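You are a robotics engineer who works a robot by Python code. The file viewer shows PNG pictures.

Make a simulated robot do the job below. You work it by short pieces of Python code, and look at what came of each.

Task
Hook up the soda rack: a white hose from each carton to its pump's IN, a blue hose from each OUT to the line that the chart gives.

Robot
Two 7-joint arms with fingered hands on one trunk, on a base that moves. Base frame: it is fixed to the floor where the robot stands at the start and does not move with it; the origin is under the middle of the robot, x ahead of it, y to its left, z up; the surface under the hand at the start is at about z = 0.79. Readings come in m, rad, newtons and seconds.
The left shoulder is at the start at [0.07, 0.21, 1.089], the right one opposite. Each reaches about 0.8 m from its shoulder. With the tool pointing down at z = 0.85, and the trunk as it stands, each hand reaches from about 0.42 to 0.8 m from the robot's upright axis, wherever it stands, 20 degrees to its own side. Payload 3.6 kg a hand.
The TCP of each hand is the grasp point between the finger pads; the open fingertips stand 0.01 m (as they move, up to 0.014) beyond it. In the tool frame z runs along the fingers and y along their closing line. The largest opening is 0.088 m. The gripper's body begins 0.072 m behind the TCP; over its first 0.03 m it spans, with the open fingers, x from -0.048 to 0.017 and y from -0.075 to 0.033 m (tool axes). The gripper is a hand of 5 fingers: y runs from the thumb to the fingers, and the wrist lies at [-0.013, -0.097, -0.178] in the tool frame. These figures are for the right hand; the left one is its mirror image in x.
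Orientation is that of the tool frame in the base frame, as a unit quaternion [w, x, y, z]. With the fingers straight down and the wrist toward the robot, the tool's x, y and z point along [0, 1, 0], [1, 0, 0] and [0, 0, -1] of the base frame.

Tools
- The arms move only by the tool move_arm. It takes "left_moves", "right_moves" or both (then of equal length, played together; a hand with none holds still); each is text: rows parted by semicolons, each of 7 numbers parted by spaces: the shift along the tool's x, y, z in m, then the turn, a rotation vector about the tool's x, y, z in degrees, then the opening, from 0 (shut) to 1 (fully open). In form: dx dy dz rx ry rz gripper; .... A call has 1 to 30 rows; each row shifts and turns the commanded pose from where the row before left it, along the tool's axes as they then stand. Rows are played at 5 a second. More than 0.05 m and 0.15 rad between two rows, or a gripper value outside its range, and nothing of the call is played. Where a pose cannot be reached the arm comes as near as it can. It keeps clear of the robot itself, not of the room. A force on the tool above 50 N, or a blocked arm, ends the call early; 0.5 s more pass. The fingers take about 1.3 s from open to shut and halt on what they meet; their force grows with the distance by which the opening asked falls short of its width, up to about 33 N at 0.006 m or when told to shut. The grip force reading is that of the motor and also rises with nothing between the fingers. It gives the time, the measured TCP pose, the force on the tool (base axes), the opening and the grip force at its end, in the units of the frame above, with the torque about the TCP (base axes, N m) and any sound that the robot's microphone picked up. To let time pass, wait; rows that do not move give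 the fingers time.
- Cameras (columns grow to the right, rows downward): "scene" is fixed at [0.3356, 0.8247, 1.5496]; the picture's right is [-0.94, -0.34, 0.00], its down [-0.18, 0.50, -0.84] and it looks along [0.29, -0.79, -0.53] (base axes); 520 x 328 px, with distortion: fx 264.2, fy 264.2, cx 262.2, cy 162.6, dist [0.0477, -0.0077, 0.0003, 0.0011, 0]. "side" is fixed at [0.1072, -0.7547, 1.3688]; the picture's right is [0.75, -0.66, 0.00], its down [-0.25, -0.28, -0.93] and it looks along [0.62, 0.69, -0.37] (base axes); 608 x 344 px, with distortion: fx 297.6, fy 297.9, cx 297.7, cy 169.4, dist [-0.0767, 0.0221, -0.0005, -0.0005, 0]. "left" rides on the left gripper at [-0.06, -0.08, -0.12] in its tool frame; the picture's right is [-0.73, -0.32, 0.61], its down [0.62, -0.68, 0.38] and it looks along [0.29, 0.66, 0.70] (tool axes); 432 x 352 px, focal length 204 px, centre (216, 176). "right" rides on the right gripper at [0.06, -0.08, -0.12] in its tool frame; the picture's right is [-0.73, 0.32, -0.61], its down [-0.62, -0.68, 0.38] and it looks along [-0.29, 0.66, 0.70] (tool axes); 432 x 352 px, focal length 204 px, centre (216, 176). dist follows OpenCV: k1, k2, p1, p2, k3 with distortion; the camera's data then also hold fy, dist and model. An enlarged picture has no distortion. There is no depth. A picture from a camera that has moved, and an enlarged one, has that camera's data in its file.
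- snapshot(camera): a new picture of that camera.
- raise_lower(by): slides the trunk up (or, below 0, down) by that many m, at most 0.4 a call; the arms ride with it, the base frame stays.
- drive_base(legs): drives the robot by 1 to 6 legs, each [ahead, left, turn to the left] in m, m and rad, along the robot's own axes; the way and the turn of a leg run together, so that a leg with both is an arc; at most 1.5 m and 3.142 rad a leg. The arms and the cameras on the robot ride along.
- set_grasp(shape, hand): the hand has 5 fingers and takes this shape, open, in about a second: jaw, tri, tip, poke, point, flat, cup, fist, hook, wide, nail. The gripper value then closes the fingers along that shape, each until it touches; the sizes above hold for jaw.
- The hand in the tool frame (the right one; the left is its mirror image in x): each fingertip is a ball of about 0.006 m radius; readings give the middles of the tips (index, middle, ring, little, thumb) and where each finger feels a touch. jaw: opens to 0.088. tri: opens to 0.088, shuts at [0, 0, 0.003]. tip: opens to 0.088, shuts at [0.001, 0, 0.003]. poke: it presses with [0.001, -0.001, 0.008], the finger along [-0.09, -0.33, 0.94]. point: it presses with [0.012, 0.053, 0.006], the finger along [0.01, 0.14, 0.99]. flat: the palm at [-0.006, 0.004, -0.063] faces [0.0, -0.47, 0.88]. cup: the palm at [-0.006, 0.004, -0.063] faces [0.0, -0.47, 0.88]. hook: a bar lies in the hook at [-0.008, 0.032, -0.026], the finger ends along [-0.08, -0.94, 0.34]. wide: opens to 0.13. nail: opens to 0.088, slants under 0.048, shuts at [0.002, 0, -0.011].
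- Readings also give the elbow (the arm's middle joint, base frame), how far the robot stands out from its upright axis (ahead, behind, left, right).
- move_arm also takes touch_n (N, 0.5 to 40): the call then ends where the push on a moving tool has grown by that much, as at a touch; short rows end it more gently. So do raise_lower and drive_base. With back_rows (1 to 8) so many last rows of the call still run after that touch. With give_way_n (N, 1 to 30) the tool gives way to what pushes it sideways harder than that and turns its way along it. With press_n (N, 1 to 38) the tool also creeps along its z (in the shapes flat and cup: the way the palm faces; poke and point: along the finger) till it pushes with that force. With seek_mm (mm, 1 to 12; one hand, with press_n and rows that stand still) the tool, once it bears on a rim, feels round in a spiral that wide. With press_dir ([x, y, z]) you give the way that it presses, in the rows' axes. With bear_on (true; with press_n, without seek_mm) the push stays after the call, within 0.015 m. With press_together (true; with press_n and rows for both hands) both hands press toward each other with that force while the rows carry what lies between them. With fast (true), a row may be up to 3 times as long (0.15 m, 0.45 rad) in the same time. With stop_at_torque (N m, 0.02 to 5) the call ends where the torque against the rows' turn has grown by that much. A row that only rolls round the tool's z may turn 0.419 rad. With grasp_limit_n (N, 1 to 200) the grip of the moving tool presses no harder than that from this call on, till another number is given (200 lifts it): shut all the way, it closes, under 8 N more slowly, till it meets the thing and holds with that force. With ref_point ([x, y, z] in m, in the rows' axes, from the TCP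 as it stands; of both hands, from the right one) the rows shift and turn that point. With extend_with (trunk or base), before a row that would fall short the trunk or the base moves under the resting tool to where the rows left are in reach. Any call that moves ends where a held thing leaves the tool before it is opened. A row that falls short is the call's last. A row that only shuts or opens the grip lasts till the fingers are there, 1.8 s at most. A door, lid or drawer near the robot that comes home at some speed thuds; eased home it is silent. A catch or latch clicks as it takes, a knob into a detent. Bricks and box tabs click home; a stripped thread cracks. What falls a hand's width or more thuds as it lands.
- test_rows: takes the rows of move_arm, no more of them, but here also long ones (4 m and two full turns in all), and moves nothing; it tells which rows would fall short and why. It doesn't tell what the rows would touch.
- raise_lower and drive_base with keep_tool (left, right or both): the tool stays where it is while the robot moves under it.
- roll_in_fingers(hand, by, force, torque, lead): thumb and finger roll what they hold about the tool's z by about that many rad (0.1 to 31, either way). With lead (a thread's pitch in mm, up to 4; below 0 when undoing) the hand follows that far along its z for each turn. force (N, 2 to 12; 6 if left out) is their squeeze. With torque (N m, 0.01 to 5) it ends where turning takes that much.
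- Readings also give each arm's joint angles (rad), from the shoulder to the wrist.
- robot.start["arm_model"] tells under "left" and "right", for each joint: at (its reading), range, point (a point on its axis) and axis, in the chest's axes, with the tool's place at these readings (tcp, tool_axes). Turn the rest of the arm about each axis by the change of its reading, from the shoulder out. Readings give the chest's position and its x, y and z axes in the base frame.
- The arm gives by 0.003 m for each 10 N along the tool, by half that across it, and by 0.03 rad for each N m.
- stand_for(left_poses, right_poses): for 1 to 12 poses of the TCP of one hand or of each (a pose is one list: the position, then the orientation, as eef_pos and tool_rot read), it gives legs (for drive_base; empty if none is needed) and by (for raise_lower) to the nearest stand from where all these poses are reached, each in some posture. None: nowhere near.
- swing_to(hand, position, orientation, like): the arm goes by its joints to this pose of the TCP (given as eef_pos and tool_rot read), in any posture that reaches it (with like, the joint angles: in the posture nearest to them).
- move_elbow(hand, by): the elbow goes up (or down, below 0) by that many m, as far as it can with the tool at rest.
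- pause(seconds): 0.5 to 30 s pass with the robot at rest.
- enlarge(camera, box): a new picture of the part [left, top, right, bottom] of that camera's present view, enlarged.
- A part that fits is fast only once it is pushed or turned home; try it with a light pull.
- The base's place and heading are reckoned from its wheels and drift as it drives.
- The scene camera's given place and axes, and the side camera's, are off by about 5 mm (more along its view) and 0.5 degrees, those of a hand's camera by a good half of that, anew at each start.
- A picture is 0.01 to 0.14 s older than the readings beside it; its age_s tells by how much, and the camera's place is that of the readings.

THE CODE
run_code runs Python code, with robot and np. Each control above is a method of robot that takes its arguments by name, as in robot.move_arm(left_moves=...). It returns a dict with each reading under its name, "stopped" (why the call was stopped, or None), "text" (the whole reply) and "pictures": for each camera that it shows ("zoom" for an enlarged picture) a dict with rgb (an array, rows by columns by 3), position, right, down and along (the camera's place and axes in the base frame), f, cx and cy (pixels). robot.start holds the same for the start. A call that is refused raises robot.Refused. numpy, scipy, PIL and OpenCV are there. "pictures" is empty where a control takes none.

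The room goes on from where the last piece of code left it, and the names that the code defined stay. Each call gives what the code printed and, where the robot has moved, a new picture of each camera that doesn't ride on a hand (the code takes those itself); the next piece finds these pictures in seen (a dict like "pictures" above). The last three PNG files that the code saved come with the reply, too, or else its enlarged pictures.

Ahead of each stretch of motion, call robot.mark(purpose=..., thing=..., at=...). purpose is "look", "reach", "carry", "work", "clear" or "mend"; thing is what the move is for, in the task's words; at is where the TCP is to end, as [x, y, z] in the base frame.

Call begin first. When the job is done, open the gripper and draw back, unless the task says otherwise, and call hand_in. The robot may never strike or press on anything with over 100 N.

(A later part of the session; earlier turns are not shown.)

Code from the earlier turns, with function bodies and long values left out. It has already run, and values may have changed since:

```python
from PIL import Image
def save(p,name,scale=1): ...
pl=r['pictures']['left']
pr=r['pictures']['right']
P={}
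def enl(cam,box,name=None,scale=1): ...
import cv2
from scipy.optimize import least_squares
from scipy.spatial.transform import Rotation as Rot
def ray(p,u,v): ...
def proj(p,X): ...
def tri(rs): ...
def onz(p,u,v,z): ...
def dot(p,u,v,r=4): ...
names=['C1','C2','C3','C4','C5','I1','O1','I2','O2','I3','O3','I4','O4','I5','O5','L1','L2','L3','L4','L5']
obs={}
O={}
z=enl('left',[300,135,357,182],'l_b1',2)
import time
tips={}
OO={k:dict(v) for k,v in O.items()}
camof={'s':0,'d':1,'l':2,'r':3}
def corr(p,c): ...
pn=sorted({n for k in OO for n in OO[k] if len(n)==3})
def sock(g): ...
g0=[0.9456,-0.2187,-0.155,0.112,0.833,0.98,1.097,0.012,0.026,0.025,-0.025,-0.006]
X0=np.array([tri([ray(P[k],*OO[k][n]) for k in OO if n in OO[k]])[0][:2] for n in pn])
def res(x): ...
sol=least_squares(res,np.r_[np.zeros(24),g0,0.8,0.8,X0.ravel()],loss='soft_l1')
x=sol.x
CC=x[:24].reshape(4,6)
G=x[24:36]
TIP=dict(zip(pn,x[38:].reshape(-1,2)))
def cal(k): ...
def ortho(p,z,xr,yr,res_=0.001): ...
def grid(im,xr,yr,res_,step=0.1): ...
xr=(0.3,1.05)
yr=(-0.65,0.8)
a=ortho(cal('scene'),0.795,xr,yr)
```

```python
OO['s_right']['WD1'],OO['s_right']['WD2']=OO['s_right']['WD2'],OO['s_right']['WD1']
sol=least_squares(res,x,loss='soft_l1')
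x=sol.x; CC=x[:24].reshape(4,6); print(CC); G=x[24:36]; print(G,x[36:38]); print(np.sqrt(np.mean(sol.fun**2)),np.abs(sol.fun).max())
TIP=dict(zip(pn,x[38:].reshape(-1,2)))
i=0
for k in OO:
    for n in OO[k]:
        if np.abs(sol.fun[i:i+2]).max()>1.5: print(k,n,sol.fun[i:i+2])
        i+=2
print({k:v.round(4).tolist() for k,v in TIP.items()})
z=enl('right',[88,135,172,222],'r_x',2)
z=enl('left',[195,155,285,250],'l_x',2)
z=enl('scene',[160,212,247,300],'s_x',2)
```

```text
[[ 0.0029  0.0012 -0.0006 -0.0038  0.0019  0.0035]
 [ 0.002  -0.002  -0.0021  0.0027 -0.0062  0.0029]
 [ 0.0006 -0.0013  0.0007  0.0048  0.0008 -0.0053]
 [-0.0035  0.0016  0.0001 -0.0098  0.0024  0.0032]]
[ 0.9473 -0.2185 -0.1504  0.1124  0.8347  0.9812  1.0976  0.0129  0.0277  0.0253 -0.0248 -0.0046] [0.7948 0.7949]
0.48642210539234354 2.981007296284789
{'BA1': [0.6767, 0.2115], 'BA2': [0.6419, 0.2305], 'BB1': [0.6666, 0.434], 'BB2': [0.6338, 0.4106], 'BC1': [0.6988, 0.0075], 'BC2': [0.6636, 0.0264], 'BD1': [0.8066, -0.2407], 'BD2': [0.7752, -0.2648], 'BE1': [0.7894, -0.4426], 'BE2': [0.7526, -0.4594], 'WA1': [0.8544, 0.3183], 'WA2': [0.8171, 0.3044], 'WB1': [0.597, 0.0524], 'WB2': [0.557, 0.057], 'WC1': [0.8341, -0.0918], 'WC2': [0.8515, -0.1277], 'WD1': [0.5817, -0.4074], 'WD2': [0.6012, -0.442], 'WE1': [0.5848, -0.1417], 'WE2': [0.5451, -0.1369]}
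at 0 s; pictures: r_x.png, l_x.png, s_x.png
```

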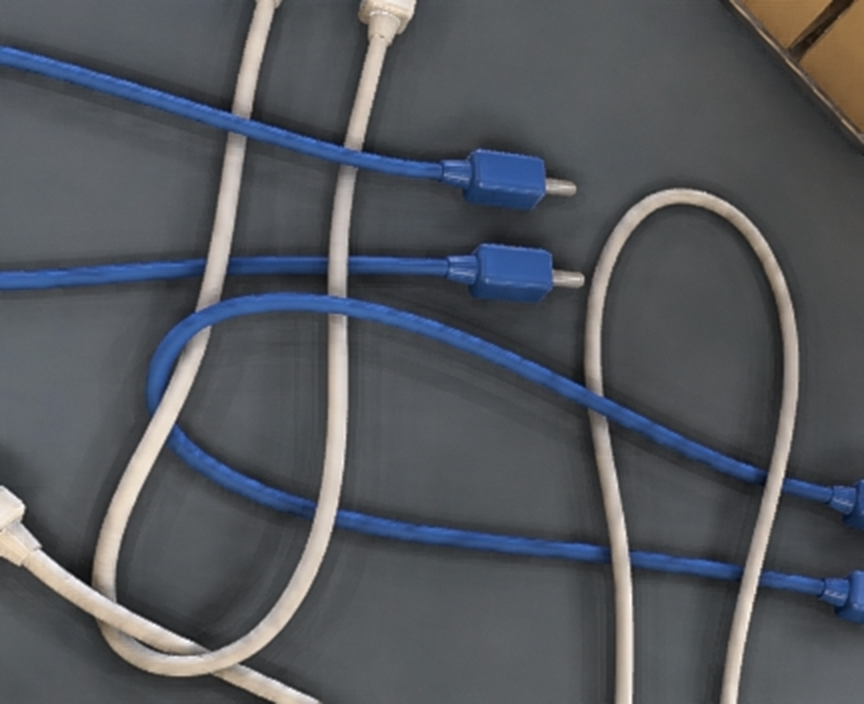

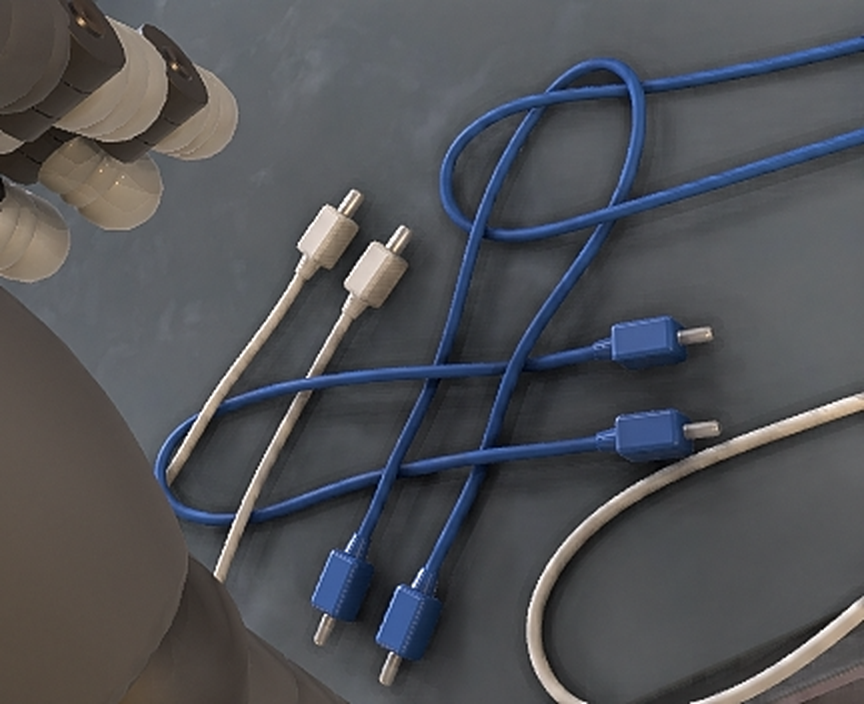

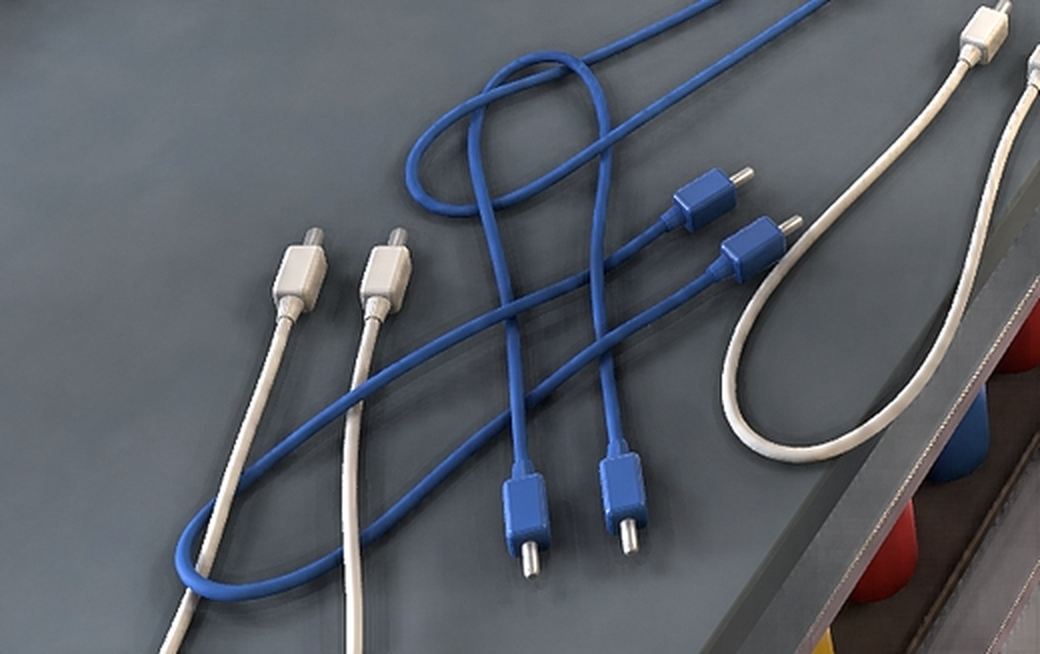

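```python
z=enl('scene',[215,170,520,328],'s_base',2)
z=enl('side',[130,150,470,344],'d_under',2)
z=enl('left',[200,160,432,352],'l_under',2)
```

```text
at 0 s; pictures: s_base.png, d_under.png, l_under.png
```

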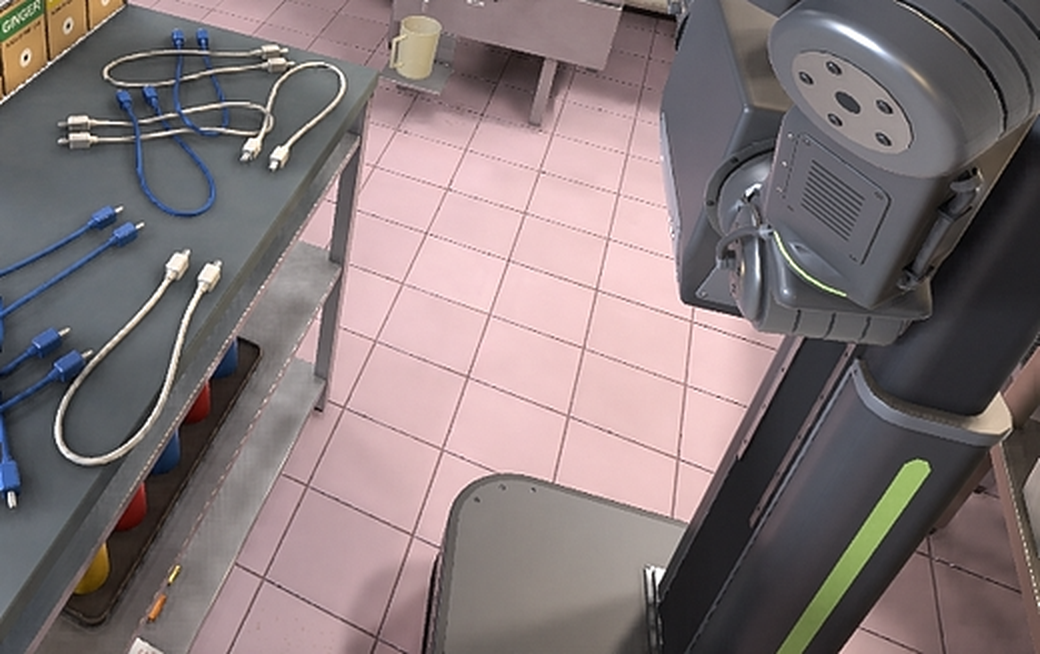

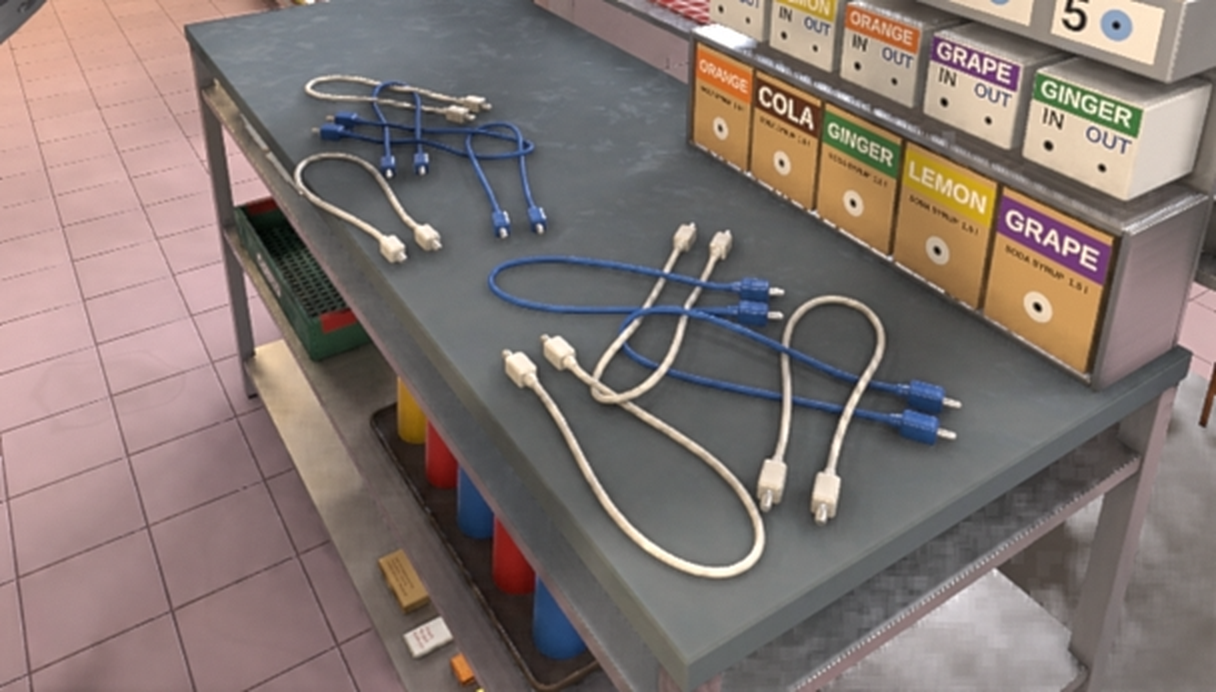

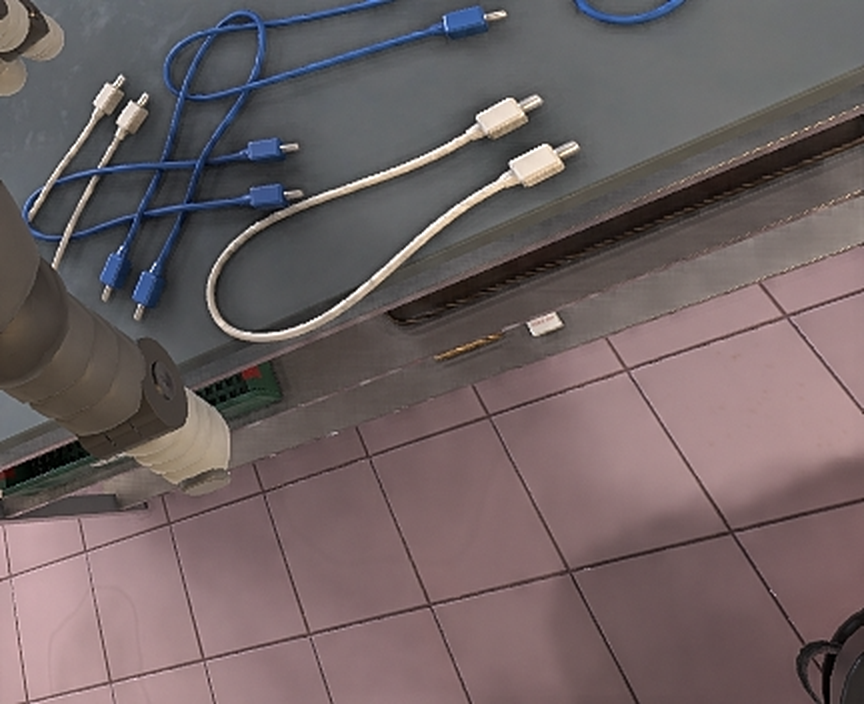

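```python
p=cal('s_base')
for z_ in (0.15,0.2,0.25,0.3,0.35):
    print(z_,[onz(p,u/2,v/2,z_)[:2].round(3).tolist() for u,v in[(441,650),(444,560),(452,505),(480,478),(530,476),(680,520),(427,600)]])
print('table corner',onz(p,377/2,70/2,0.785),onz(cal('d_under'),690/2,658/2,0.785),onz(cal('d_under'),186/2,26/2,0.785),onz(cal('d_under'),1190/2,350/2,0.785))
print('leg foot',onz(p,318/2,410/2,0),onz(cal('d_under'),248/2,398/2,0))
n_=np.array([np.cos(G[2]),np.sin(G[2]),0]); l_=np.array([-n_[1],n_[0],0])
AM=robot.start['arm_model']
def fk(h,q,full=False):
    m=AM[h]; R=np.eye(3); t=np.zeros(3); pts=[];axs=[]
    for i in range(7):
        a=np.array(m['axis'][i]); a/=np.linalg.norm(a); p0=np.array(m['point'][i])
        pts.append(R@p0+t); axs.append(R@a)
        Ri=Rot.from_rotvec(a*(q[i]-m['at'][i])).as_matrix()
        t=t+R@(p0-Ri@p0); R=R@Ri
    T=R@np.array(m['tcp'])+t; Rt=R@np.array(m['tool_axes']).T
    return (T,Rt,np.array(pts),np.array(axs)) if full else (T,Rt)
for h in('left','right'):
    T,Rt,pts,axs=fk(h,np.zeros(7),True); print(h,T,Rt,pts,axs,sep='\n')
```

```text
0.15 [[0.206, 0.041], [0.217, -0.096], [0.215, -0.196], [0.176, -0.263], [0.097, -0.296], [-0.132, -0.297], [0.234, -0.024]]
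0.2 [[0.211, 0.069], [0.221, -0.063], [0.219, -0.159], [0.182, -0.224], [0.106, -0.256], [-0.115, -0.257], [0.238, 0.006]]
0.25 [[0.216, 0.097], [0.226, -0.03], [0.224, -0.123], [0.188, -0.185], [0.115, -0.216], [-0.099, -0.217], [0.241, 0.037]]
0.3 [[0.22, 0.125], [0.23, 0.003], [0.228, -0.086], [0.193, -0.146], [0.123, -0.176], [-0.082, -0.177], [0.245, 0.067]]
0.35 [[0.225, 0.153], [0.234, 0.036], [0.233, -0.05], [0.199, -0.107], [0.132, -0.136], [-0.065, -0.137], [0.249, 0.097]]
table corner [ 0.4577 -0.4496  0.785 ] [ 0.4572 -0.4511  0.785 ] [0.6735 0.9685 0.785 ] [ 1.0285 -0.5372  0.785 ]
leg foot [ 0.4735 -0.4228  0.    ] [0.675  0.9465 0.    ]
left
[ 0.0399  0.1979 -0.7981]
[[ 0.0001  0.7998 -0.6003]
 [ 1.     -0.0003 -0.0002]
 [-0.0003 -0.6003 -0.7998]]
[[ 0.0679  0.1428  0.0002]
 [ 0.0679  0.2107  0.0002]
 [ 0.0681  0.2107 -0.0918]
 [ 0.0976  0.2106 -0.3065]
 [ 0.0687  0.2106 -0.3998]
 [ 0.0691  0.2105 -0.5978]
 [ 0.0692  0.2105 -0.6528]]
[[ 0.     -1.      0.0004]
 [ 1.     -0.      0.0019]
 [-0.0019  0.0004  1.    ]
 [-0.0001 -1.      0.0004]
 [-0.002   0.0004  1.    ]
 [-0.0002 -1.      0.0003]
 [-0.0019  0.0003  1.    ]]
right
[ 0.0398 -0.1975 -0.798 ]
[[ 0.      0.7998 -0.6003]
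 [ 1.     -0.0001 -0.0001]
 [-0.0002 -0.6003 -0.7998]]
[[ 0.0679 -0.142   0.0003]
 [ 0.0679 -0.2099  0.0004]
 [ 0.068  -0.2099 -0.0916]
 [ 0.0976 -0.2099 -0.3063]
 [ 0.0687 -0.21   -0.3996]
 [ 0.0691 -0.21   -0.5976]
 [ 0.0691 -0.2101 -0.6526]]
[[ 0.     -1.      0.0004]
 [-1.      0.     -0.0019]
 [ 0.0018 -0.0004 -1.    ]
 [-0.0001 -1.      0.0003]
 [ 0.0018 -0.0003 -1.    ]
 [ 0.     -1.      0.0002]
 [ 0.0018 -0.0002 -1.    ]]
at 0 s; pictures: none, as the robot has not moved
```

```python
z=enl('scene',[270,40,380,145],'s_hand',2)
z=enl('side',[230,10,350,125],'d_hand',2)
for k in('s_hand','d_hand'):
    im=cv2.resize(P[k]['rgb'].astype(np.uint8),None,fx=2,fy=2,interpolation=cv2.INTER_CUBIC)
    for pp in (pl,pr):
        u,v=proj(cal(k),pp['position'])*2; cv2.circle(im,(int(u),int(v)),5,(255,0,0),1)
    Image.fromarray(im).save(k+'.png')
```

```text
at 0 s; pictures: s_hand.png, d_hand.png
```

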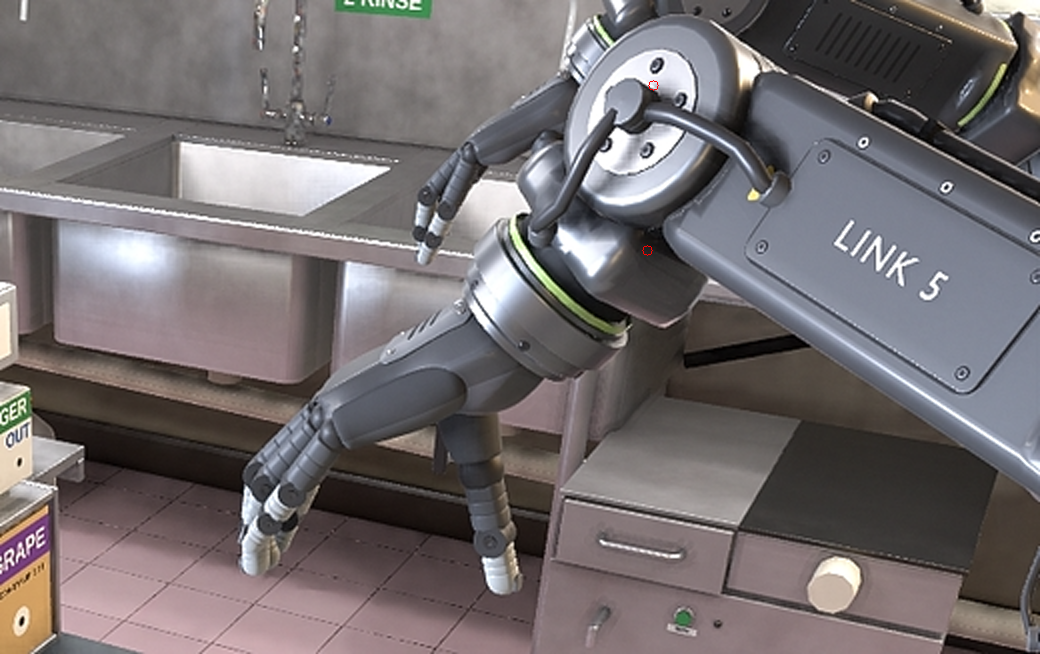

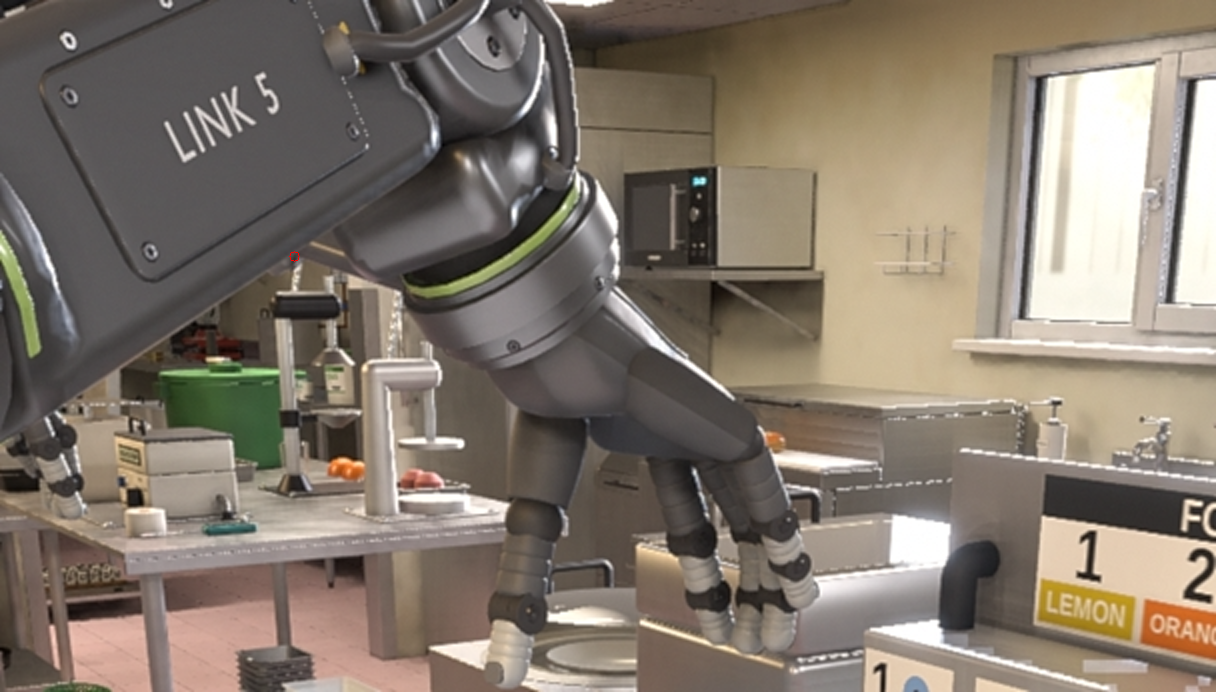

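```python
from scipy.spatial import ConvexHull
from scipy.ndimage import map_coordinates, gaussian_filter
# plug frame: origin = middle of block, x along pin, y across, z up
def sph(n=60):
    i=np.arange(n)+.5; ph=np.arccos(1-2*i/n); th=np.pi*(1+5**.5)*i
    return np.vstack([np.c_[np.cos(th)*np.sin(ph),np.sin(th)*np.sin(ph),np.cos(ph)],np.eye(3),-np.eye(3)])
SP=sph(120)
def circ(x,r,n=40):
    a=np.linspace(0,2*np.pi,n,endpoint=False); return np.c_[np.full(n,x),r*np.cos(a),r*np.sin(a)]
def parts(d):
    L,W,H,rr,pl_,pr_=d[:6]
    c=np.array([[sx*(L/2-rr),sy*(W/2-rr),sz*(H/2-rr)] for sx in(-1,1) for sy in(-1,1) for sz in(-1,1)])
    box=(c[:,None]+rr*SP[None]).reshape(-1,3)
    pin=np.vstack([circ(L/2,pr_),circ(L/2+pl_-0.001,pr_),circ(L/2+pl_,pr_-0.001)])
    rel=np.vstack([circ(-L/2,0.0058),circ(-L/2-0.012,0.0045)])
    return [box,pin,rel]
def hulls(p,pos,R,d):
    out=[]
    for pt in parts(d):
        uv=proj(p,pos+pt@R.T); out.append(uv[ConvexHull(uv).vertices])
    return out
def Rz(a): return Rot.from_euler('z',a).as_matrix()
def overlay(p,items,name=None,scale=2,col=(255,0,0),crop=None):
    im=cv2.resize(p['rgb'].astype(np.uint8),None,fx=scale,fy=scale,interpolation=cv2.INTER_CUBIC)
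    for pos,R,d in items:
        for hh in hulls(p,pos,R,d):
            cv2.polylines(im,[np.round(((hh+.5)*scale-.5)*16).astype(np.int32)],True,col,1,cv2.LINE_AA,4)
    if name: Image.fromarray(im).save(name)
    return im
for k,pts in (('l_b1',[(477,247),(397,267),(236,305),(183,324)]),('l_w1',[(433,177),(356,218),(200,300),(146,328)])):
    W_=[onz(cal(k),u/2,v/2,0.795) for u,v in pts]; print([round(np.linalg.norm(W_[i]-W_[i+1]),4) for i in range(3)],np.degrees(np.arctan2(*(W_[0]-W_[3])[1::-1])))
DW=[0.030,0.020,0.018,0.003,0.016,0.0042]; DB=[0.030,0.020,0.018,0.003,0.016,0.0032]
def item(n,ang,d):
    a=np.radians(ang); R=Rz(a); return (np.r_[TIP[n],0.795]-R[:,0]*(d[0]/2+d[4]),R,d)
overlay(cal('l_b1'),[item('BC1',-118,DB),item('BC2',-118,DB)],'a.png')
overlay(cal('l_w1'),[item('WB1',-96.5,DW),item('WB2',-96.5,DW)],'b.png')
overlay(cal('d_left'),[item('WB1',-96.5,DW),item('WB2',-96.5,DW),item('BC1',-118,DB),item('BC2',-118,DB)],'c.png');
```

```text
[np.float64(0.0137), np.float64(0.0288), np.float64(0.0101)] -118.76660077423243
[np.float64(0.0135), np.float64(0.0282), np.float64(0.01)] -97.03824058989815
at 0 s; pictures: a.png, b.png, c.png
```

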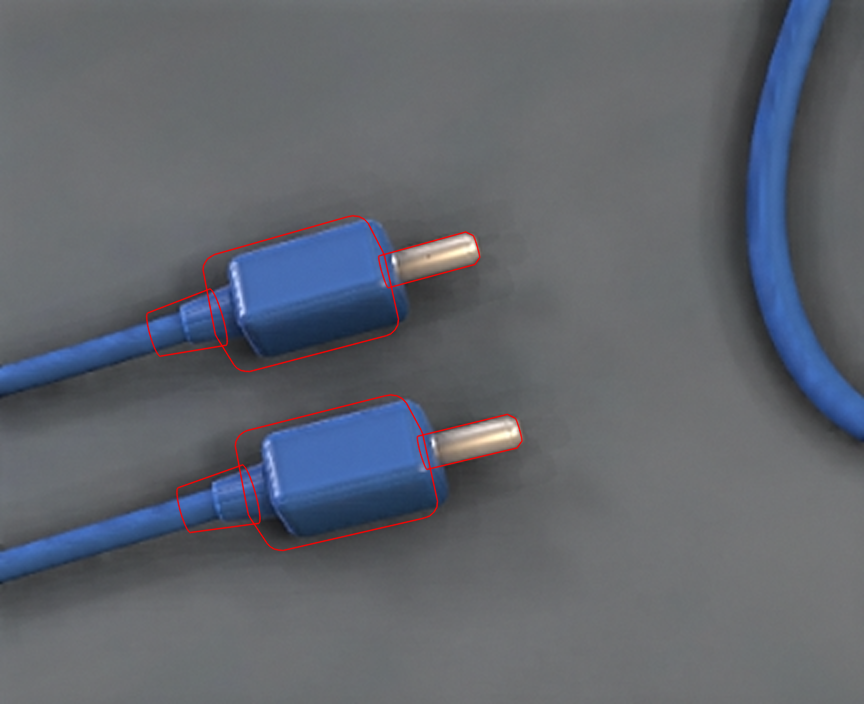

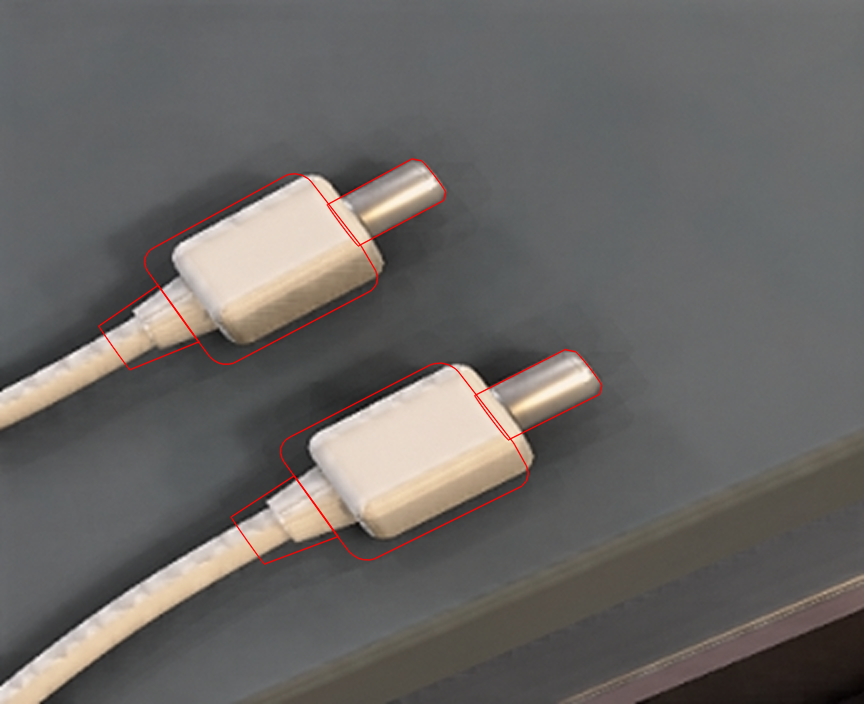

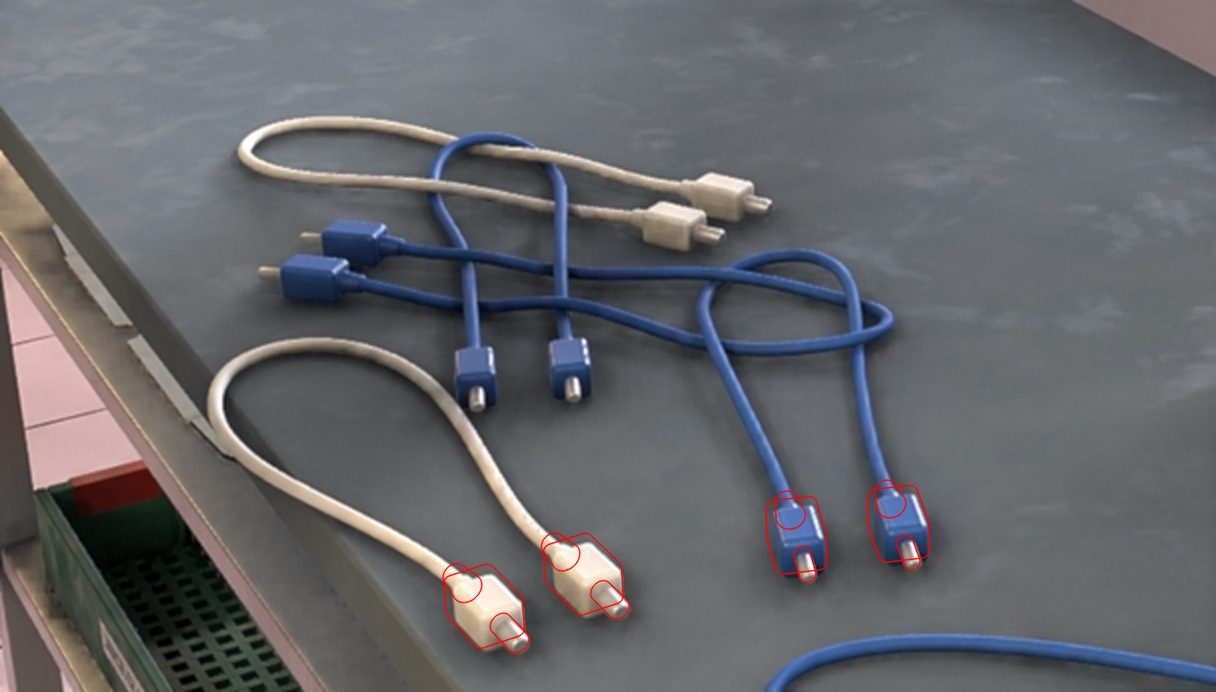

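```python
def parts(d):
    L,W,H,rr,pl_,pr_=d[:6]
    c=np.array([[sx*(L/2-rr),sy*(W/2-rr),sz*(H/2-rr)] for sx in(-1,1) for sy in(-1,1) for sz in(-1,1)])
    box=(c[:,None]+rr*SP[None]).reshape(-1,3)
    pin=np.vstack([circ(L/2,pr_),circ(L/2+pl_-0.001,pr_),circ(L/2+pl_,pr_-0.001)])
    k=1 if pr_>0.0035 else 0.85
    rel=np.vstack([circ(-L/2,0.0053*k),circ(-L/2-0.010,0.0040*k)])
    return [box,pin,rel]
def contour(p,pos,R,d,step=3.0,use=(0,1,2)):
    pts=parts(d); uvs=[proj(p,pos+q@R.T) for q in pts]; hs=[ConvexHull(u) for u in uvs]; out=[]
    for k in use:
        v=hs[k].vertices; uv=uvs[k][v]; nx=np.roll(v,-1); seg=uvs[k][nx]-uv; ln=np.linalg.norm(seg,axis=1); cum=np.r_[0,np.cumsum(ln)]
        for s in np.arange(0,cum[-1],step):
            i=min(np.searchsorted(cum,s,side='right')-1,len(v)-1); t=(s-cum[i])/ln[i]; q=uv[i]+t*seg[i]; nr=np.array([seg[i,1],-seg[i,0]])/ln[i]
            if any((hs[j].equations[:,:2]@q+hs[j].equations[:,2]).max()<1.0 for j in range(3) if j!=k): continue
            if k==2 and max(pts[2][v[i],0],pts[2][nx[i],0])<-d[0]/2-0.005: continue
            out.append((k,v[i],nx[i],t,q[0],q[1],nr[0],nr[1]))
    return np.array(out)
def cpts(c,d):
    pts=parts(d); off=np.cumsum([0]+[len(q) for q in pts]); A=np.vstack(pts); k=c[:,0].astype(int)
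    return A[off[k]+c[:,1].astype(int)]*(1-c[:,3:4])+A[off[k]+c[:,2].astype(int)]*c[:,3:4]
def edges(p,c,rng,mask=None):
    if '_sm' not in p: p['_sm']=gaussian_filter(p['rgb'].astype(float),(0.7,0.7,0))
    s=np.arange(-rng-1,rng+1.01,0.25); U=c[:,4:5]+c[:,6:7]*s; V=c[:,5:6]+c[:,7:8]*s
    I=np.stack([map_coordinates(p['_sm'][...,j],[V,U],order=1,mode='nearest') for j in range(3)],-1)
    g=np.linalg.norm(I[:,8:]-I[:,:-8],axis=2); ss=s[4:-4]
    j=np.argmax(np.minimum(g,70+0.15*g)*np.exp(-0.5*(ss/(rng*0.9))**2),1); w=np.clip(g[np.arange(len(j)),j]/35,0,1)
    w[(j==0)|(j==len(ss)-1)]=0
    H_,W_=p['rgb'].shape[:2]; w[(c[:,4]<2)|(c[:,5]<2)|(c[:,4]>W_-3)|(c[:,5]>H_-3)]=0
    if mask is not None: w*=mask(c)
    return c[:,4:6]+c[:,6:8]*ss[j][:,None],w
def efit(views,model,x0,sig,rngs=(8,5,3,2,2),step=3.0,use=(0,1,2),masks=None):
    # views: list of pictures; model(x,i)-> list of (pos,R,d) for view i
    x=np.array(x0,float); x0=x.copy(); sig=np.array(sig,float)
    for rng in rngs:
        D=[]
        for i,p in enumerate(views):
            for j,(pos,R,d) in enumerate(model(x,i)):
                c=contour(p,pos,R,d,step,use); t,w=edges(p,c,rng,masks[i] if masks else None); D.append((i,j,c,t,w))
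        def f(y):
            xx=x0+y*sig; r=[]; M=[model(xx,i) for i in range(len(views))]
            for i,j,c,t,w in D:
                pos,R,d=M[i][j]; e=((proj(views[i],pos+cpts(c,d)@R.T)-t)*c[:,6:8]).sum(1); s_=max(0.5,rng/4)
                r.append(w*np.sign(e)*np.sqrt(np.log1p((e/s_)**2))*0.7)
            return np.r_[np.concatenate(r),y]
        s=least_squares(f,(x-x0)/sig,max_nfev=15,diff_step=None); x=x0+s.x*sig
    cov=np.linalg.inv(s.jac.T@s.jac)
    return x,np.sqrt(np.diag(cov))*sig,float(np.sqrt(np.mean(s.fun**2)))
def dimfit(lst,d0):
    views=[cal(k) for k,_ in lst]; x0=list(d0); sig=[.002,.002,.002,.001,.002,.0005]; idx=[]
    for k,pl_ in lst:
        idx.append([])
        for n,a in pl_:
            pos,R,_=item(n,a,d0); idx[-1].append(len(x0)); x0+=[pos[0],pos[1],np.radians(a)]; sig+=[.003,.003,.05]
    def model(x,i): return [(np.r_[x[j:j+2],0.795],Rz(x[j+2]),x[:6]) for j in idx[i]]
    x,s,e=efit(views,model,x0,sig,rngs=(4,3,2,2)); print(x[:6],s[:6],e,np.degrees(x[8::3]))
    return x,model,views
xw,mw,vw=dimfit([('l_w1',[('WB1',-96.7),('WB2',-96.7)]),('r_w1',[('WE1',83),('WE2',83)]),('d_left',[('WB1',-96.7),('WB2',-96.7),('WA1',-70),('WA2',-70)]),('d_right',[('WD1',-150),('WD2',-150),('WE1',83),('WE2',83)])],[0.028,0.019,0.018,0.003,0.014,0.004])
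xb,mb,vb=dimfit([('l_b1',[('BC1',-118),('BC2',-118)]),('r_x',[('BD1',-53),('BD2',-53)]),('d_left',[('BC1',-118),('BC2',-118),('BB1',125),('BB2',125),('BA1',-118),('BA2',-118)])],[0.028,0.018,0.018,0.003,0.014,0.003])
overlay(vw[1],mw(xw,1),'a.png');overlay(vb[0],mb(xb,0),'b.png');
```

```text
[0.0282 0.0173 0.0169 0.0033 0.0138 0.0039] [0.0001 0.0001 0.0002 0.0001 0.0001 0.    ] 0.22982797002854244 [ -96.6803  -96.5131   83.7267   83.0537  -96.0619  -96.2023  -70.1445  -69.6443 -150.8949 -150.5849   83.0937   82.7059]
[0.0281 0.0171 0.0171 0.0031 0.0137 0.0028] [0.0001 0.0002 0.0003 0.0002 0.0001 0.    ] 0.38106736510769973 [-118.4026 -118.5244  -53.1207  -52.854  -118.4938 -118.7972  123.444   124.9106 -119.6232 -119.4002]
at 0 s; pictures: a.png, b.png
```

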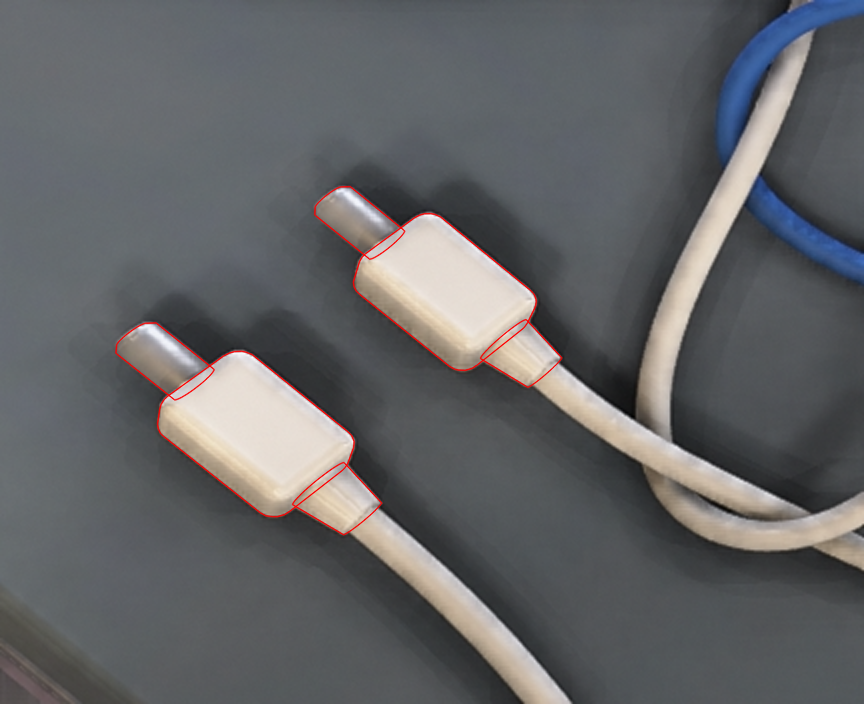

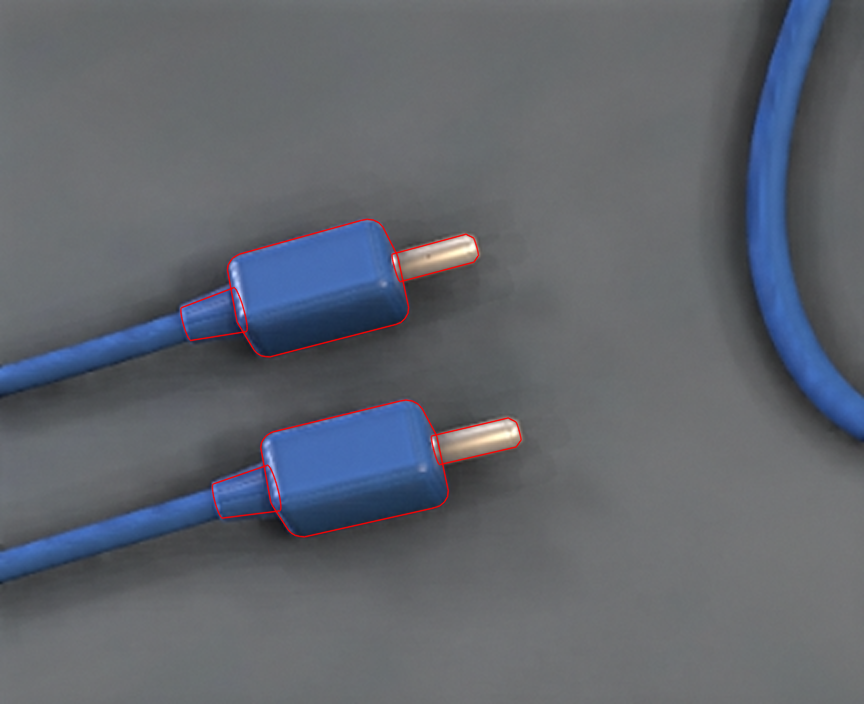

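```python
DW=[0.028,0.017,0.017,0.0032,0.014,0.0039]; DB=[0.028,0.017,0.017,0.0031,0.014,0.0028]
robot.mark(purpose='reach',thing='white hose',at=[0.60,0.08,0.80])
r=robot.set_grasp(shape='tri',hand='left'); print(r['text'])
z=enl('scene',[270,60,360,145],'s_hand',2)
z=enl('side',[270,70,335,125],'d_hand',2)
save(robot.snapshot(camera='left')['pictures']['left'],'l.png',2)
```

```text
time_s: 0.9
left_eef_pos: [0.4578, 0.18, 1.2483]
left_tool_rot: [0.0, 0.707, 0.708, 0.0]
left_contact_force: [0.0, 0.5, 0.4]
left_wrist_torque: [0.01, 0.02, -0.04]
left_gripper_width: 0.0863
left_grip_force: 0.1
left_shape: tri
left_fingertips: [[-0.0067, 0.0491, 0.0018], [0.007, 0.0498, 0.0028], [0.0216, -0.0073, -0.0421], [0.0309, -0.0067, -0.0472], [-0.0003, -0.0501, 0.0003]]
left_joint angles: [-0.192, 2.532, 0.822, 1.667, 2.147, -1.292, 0.747]
left_elbow: [0.1413, 0.3705, 1.3443]
right_eef_pos: [0.4893, -0.3037, 1.249]
right_tool_rot: [-0.001, 0.707, 0.707, 0.0]
right_contact_force: [-0.8, -0.3, 0.1]
right_wrist_torque: [-0.02, 0.03, 0.02]
right_gripper_width: 0.0877
right_grip_force: 0.1
right_shape: jaw
right_fingertips: [[0.0046, 0.0496, 0.0021], [-0.0086, 0.0502, 0.0032], [-0.0229, 0.05, 0.0], [-0.0361, 0.0472, -0.016], [0.0, -0.0507, 0.001]]
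right_joint angles: [-0.199, 2.368, 0.679, 1.494, 2.11, -1.314, 0.421]
right_elbow: [0.1399, -0.4125, 1.3129]
trunk travel left (down, up): [-0.625, 0.315]
robot x, y, heading: [0.0046, 0.0004, -0.005]
stands out: [0.553, 0.267, 0.447, 0.489]
chest position: [0.002, -0.0011, 1.0891]
chest axes: [[1.0, 0.0, -0.0019], [0.0, 1.0, 0.0004], [0.0019, -0.0004, 1.0]]
at 1 s; pictures: scene, side, s_hand.png, d_hand.png, l.png
```

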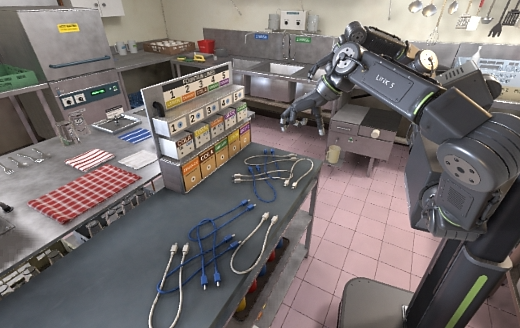

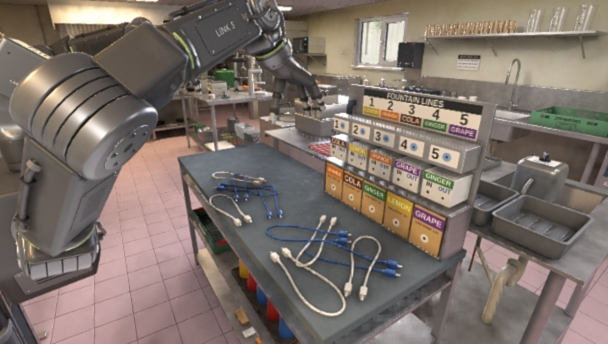

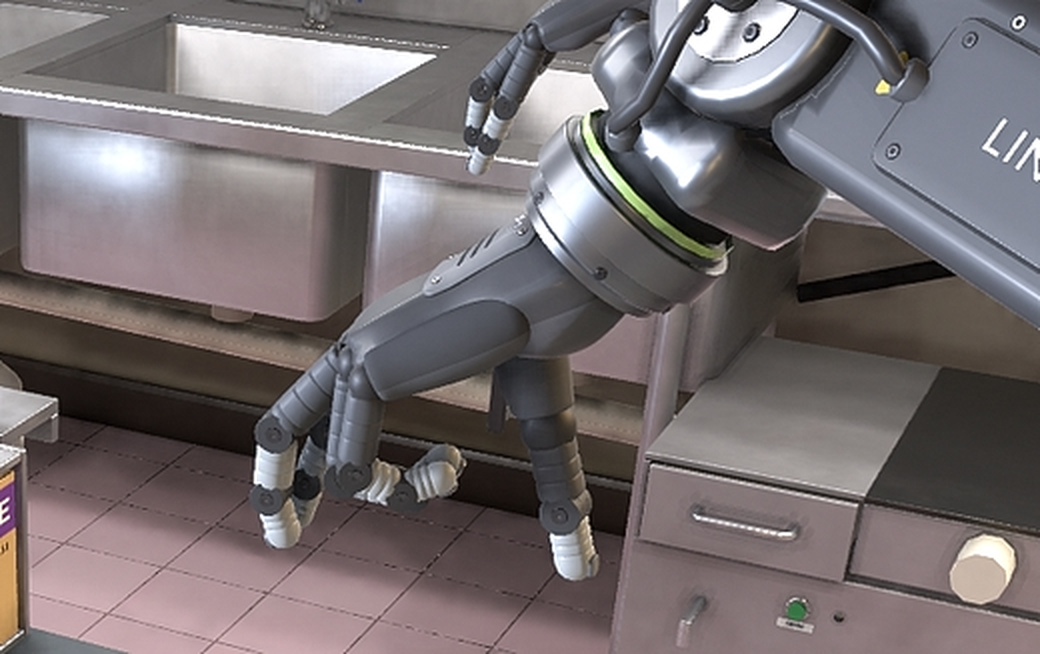

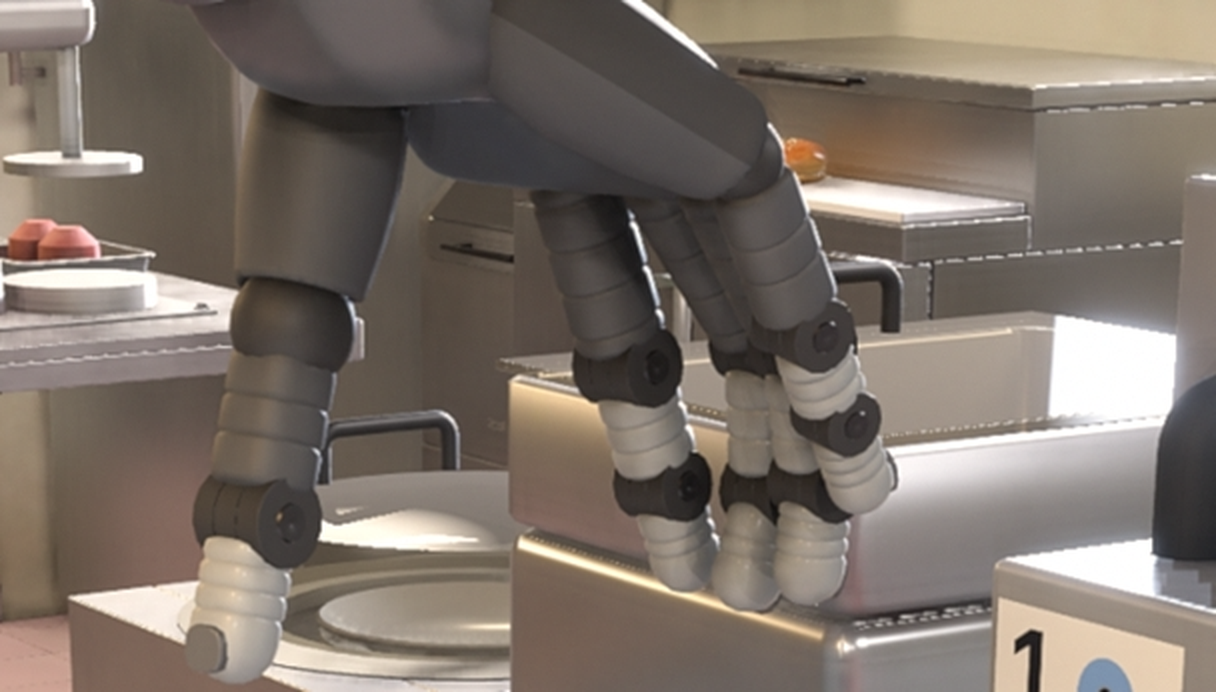

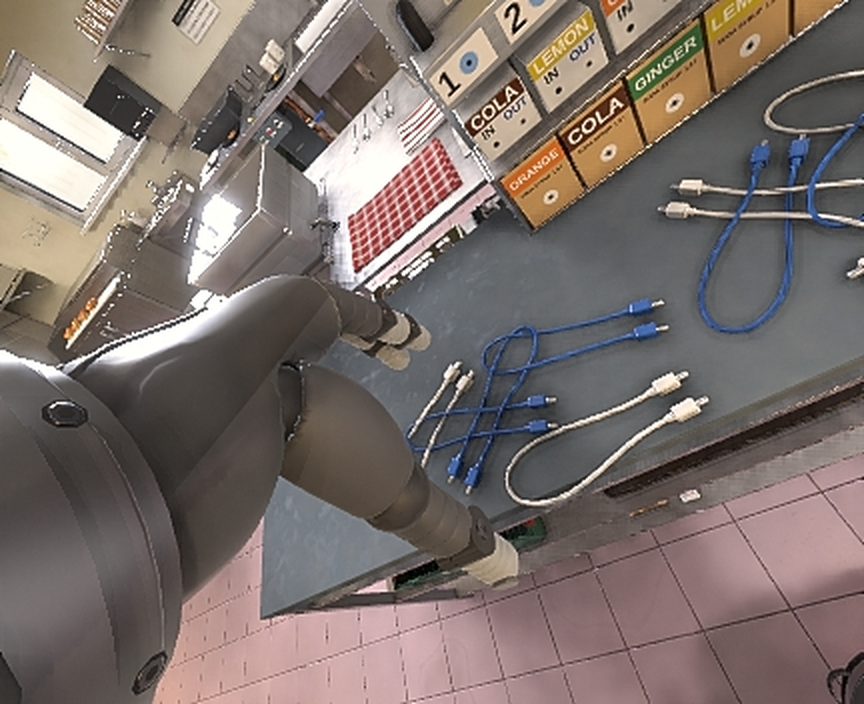

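```python
def q2R(q): return Rot.from_quat([q[1],q[2],q[3],q[0]]).as_matrix()
def R2q(R):
    q=Rot.from_matrix(R).as_quat(); return [float(q[3]),float(q[0]),float(q[1]),float(q[2])]
S=r
Tp=np.array(r['left_eef_pos']);Tr=q2R(r['left_tool_rot'])
p=cal('s_hand')
for nm,uv,xx in [('mid tip',(281,528),.007),('littletip',(432,478),.031),('little dip',(403,495),.034),('little pip',(352,476),.038),('ringpip',(340,482),.023)]:
    o,d=ray(p,uv[0]/2,uv[1]/2); o=Tr.T@(o-Tp); d=Tr.T@d; print(nm,o+d*(xx-o[0])/d[0])
for t in r['left_fingertips']: print(proj(p,Tp+Tr@np.array(t))*2)
# fast IK
LIM={h:np.array(AM[h]['range']) for h in AM}
ZA={h:fk(h,np.zeros(7),True) for h in AM}
def rod(a,t):
    K=np.array([[0,-a[2],a[1]],[a[2],0,-a[0]],[-a[1],a[0],0]]); return np.eye(3)+np.sin(t)*K+(1-np.cos(t))*K@K
def fk0(h,q):
    T0,R0,pts,axs=ZA[h]; R=np.eye(3);t=np.zeros(3);P_=np.zeros((7,3));A_=np.zeros((7,3))
    for i in range(7):
        P_[i]=R@pts[i]+t;A_[i]=R@axs[i];Ri=rod(axs[i],q[i]);t=t+R@(pts[i]-Ri@pts[i]);R=R@Ri
    return R@T0+t,R@R0,P_,A_
def ik(h,pos,R,q0,it=60,center=0.3):
    q=np.array(q0,float);lo,hi=LIM[h].T;mid=(lo+hi)/2;half=(hi-lo)/2
    for k in range(it):
        T,Rt,P_,A_=fk0(h,q); e=np.r_[pos-T,0.25*Rot.from_matrix(R@Rt.T).as_rotvec()]
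        J=np.vstack([np.cross(A_,T-P_).T,0.25*A_.T]); s=(q-mid)/half
        w=np.where(np.abs(s)>0.985,0.05,1.0); Jw=J*w
        Ji=(Jw.T@np.linalg.inv(Jw@Jw.T+2e-4*np.eye(6)))*w[:,None]
        g=-center*np.sign(s)*np.abs(s)**7*(k<it-8)
        dq=Ji@e+(np.eye(7)-Ji@J)@g; m=np.abs(dq).max()
        q=np.clip(q+dq*min(1,0.3/max(m,1e-9)),lo+1e-3,hi-1e-3)
        if np.linalg.norm(e)<2e-4 and m<2e-3: break
    T,Rt,P_,A_=fk0(h,q)
    return q,np.linalg.norm(np.r_[pos-T,0.25*Rot.from_matrix(R@Rt.T).as_rotvec()])
def margin(h,q): return np.min(np.minimum(q-LIM[h][:,0],LIM[h][:,1]-q))
TH=np.radians(30)
def Rgrip(h,yaw,roll=0,th=None,pitch=0):
    # tool axes for a plug whose pin points along yaw; pin on the index side
    th=TH if th is None else th; s=1 if h=='right' else -1
    x=s*np.array([np.cos(th),0,np.sin(th)]); z=np.array([np.sin(th),0,-np.cos(th)]); y=np.cross(z,x)
    return Rz(yaw)@rod([0,1,0],pitch)@rod([1,0,0],roll)@np.c_[x,y,z]
seeds={h:[np.array(AM[h]['at']),np.array([0.5,0.5,0,1.2,0,-0.3,0]),np.array([0.5,1.2,0.8,1.2,1.0,-0.8,0]),np.array([0.8,0.8,0.5,1.0,-1.0,0.8,1.5]),np.array([1.0,0.6,-0.5,1.0,1.0,0.5,-1.5])] for h in AM}
def best(h,pos,R):
    out=[]
    for s in seeds[h]:
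        q,e=ik(h,pos,R,s)
        if e<1e-3: out.append((margin(h,q),q))
    return max(out,key=lambda a:a[0]) if out else (-1,None)
t0=time.time()
# insertion, robot square to the rack, 0.735 from the carton face
for roll in(0,-30,-60,30):
  print('roll',roll)
  for nm,du,zz in(('C',0,0.835),('I',0.013,0.981),('L',0.028,1.098)):
    for cz in(1.09,1.25):
      print(nm,cz,[round(best('right',np.array([0.735+du-0.015,v,zz-cz]),Rgrip('right',0,np.radians(roll)))[0],2) for v in(0.15,0.05,-0.05,-0.15,-0.25,-0.35,-0.45)])
print(time.time()-t0)
```

```text
mid tip [0.007  0.054  0.0046]
littletip [ 0.031  -0.0022 -0.0328]
little dip [ 0.034   0.0062 -0.0267]
little pip [ 0.038   0.0227 -0.0325]
ringpip [ 0.023   0.0301 -0.0231]
[305.4916 507.6819]
[292.7675 525.209 ]
[456.4575 442.7367]
[449.8672 438.1151]
[583.5419 553.9893]
roll 0
C 1.09 [-1, -1, -1, np.float64(0.05), np.float64(0.14), np.float64(0.25), np.float64(0.38)]
C 1.25 [-1, -1, -1, -1, -1, -1, -1]
I 1.09 [-1, -1, -1, -1, np.float64(0.03), np.float64(0.16), np.float64(0.35)]
I 1.25 [-1, -1, -1, np.float64(0.11), np.float64(0.18), np.float64(0.28), np.float64(0.42)]
L 1.09 [-1, -1, -1, -1, -1, -1, -1]
L 1.25 [-1, -1, -1, np.float64(0.07), np.float64(0.1), np.float64(0.24), np.float64(0.36)]
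roll -30
C 1.09 [-1, -1, -1, -1, np.float64(0.14), np.float64(0.28), np.float64(0.44)]
C 1.25 [-1, -1, -1, -1, -1, -1, -1]
I 1.09 [-1, -1, -1, -1, np.float64(0.08), np.float64(0.22), np.float64(0.36)]
I 1.25 [-1, -1, -1, -1, -1, np.float64(0.31), -1]
L 1.09 [-1, -1, -1, -1, np.float64(0.07), np.float64(0.2), np.float64(0.38)]
L 1.25 [-1, -1, -1, -1, np.float64(0.12), np.float64(0.26), np.float64(0.42)]
roll -60
C 1.09 [-1, -1, -1, -1, -1, -1, -1]
C 1.25 [-1, -1, -1, -1, -1, -1, -1]
I 1.09 [-1, -1, -1, -1, np.float64(0.1), np.float64(0.27), np.float64(0.42)]
I 1.25 [-1, -1, -1, -1, -1, -1, -1]
L 1.09 [-1, -1, -1, -1, np.float64(0.11), np.float64(0.29), np.float64(0.44)]
L 1.25 [-1, -1, -1, -1, -1, -1, -1]
roll 30
C 1.09 [-1, -1, np.float64(0.0), np.float64(0.0), np.float64(0.25), np.float64(0.29), -1]
C 1.25 [-1, -1, -1, -1, -1, -1, -1]
I 1.09 [-1, -1, -1, np.float64(0.15), np.float64(0.18), np.float64(0.27), -1]
I 1.25 [-1, -1, np.float64(0.13), np.float64(0.08), np.float64(0.22), np.float64(0.32), -1]
L 1.09 [-1, -1, -1, -1, -1, -1, -1]
L 1.25 [-1, -1, -1, np.float64(0.18), np.float64(0.21), np.float64(0.27), -1]
34.92609357833862
at 1 s; pictures: none, as the robot has not moved
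```

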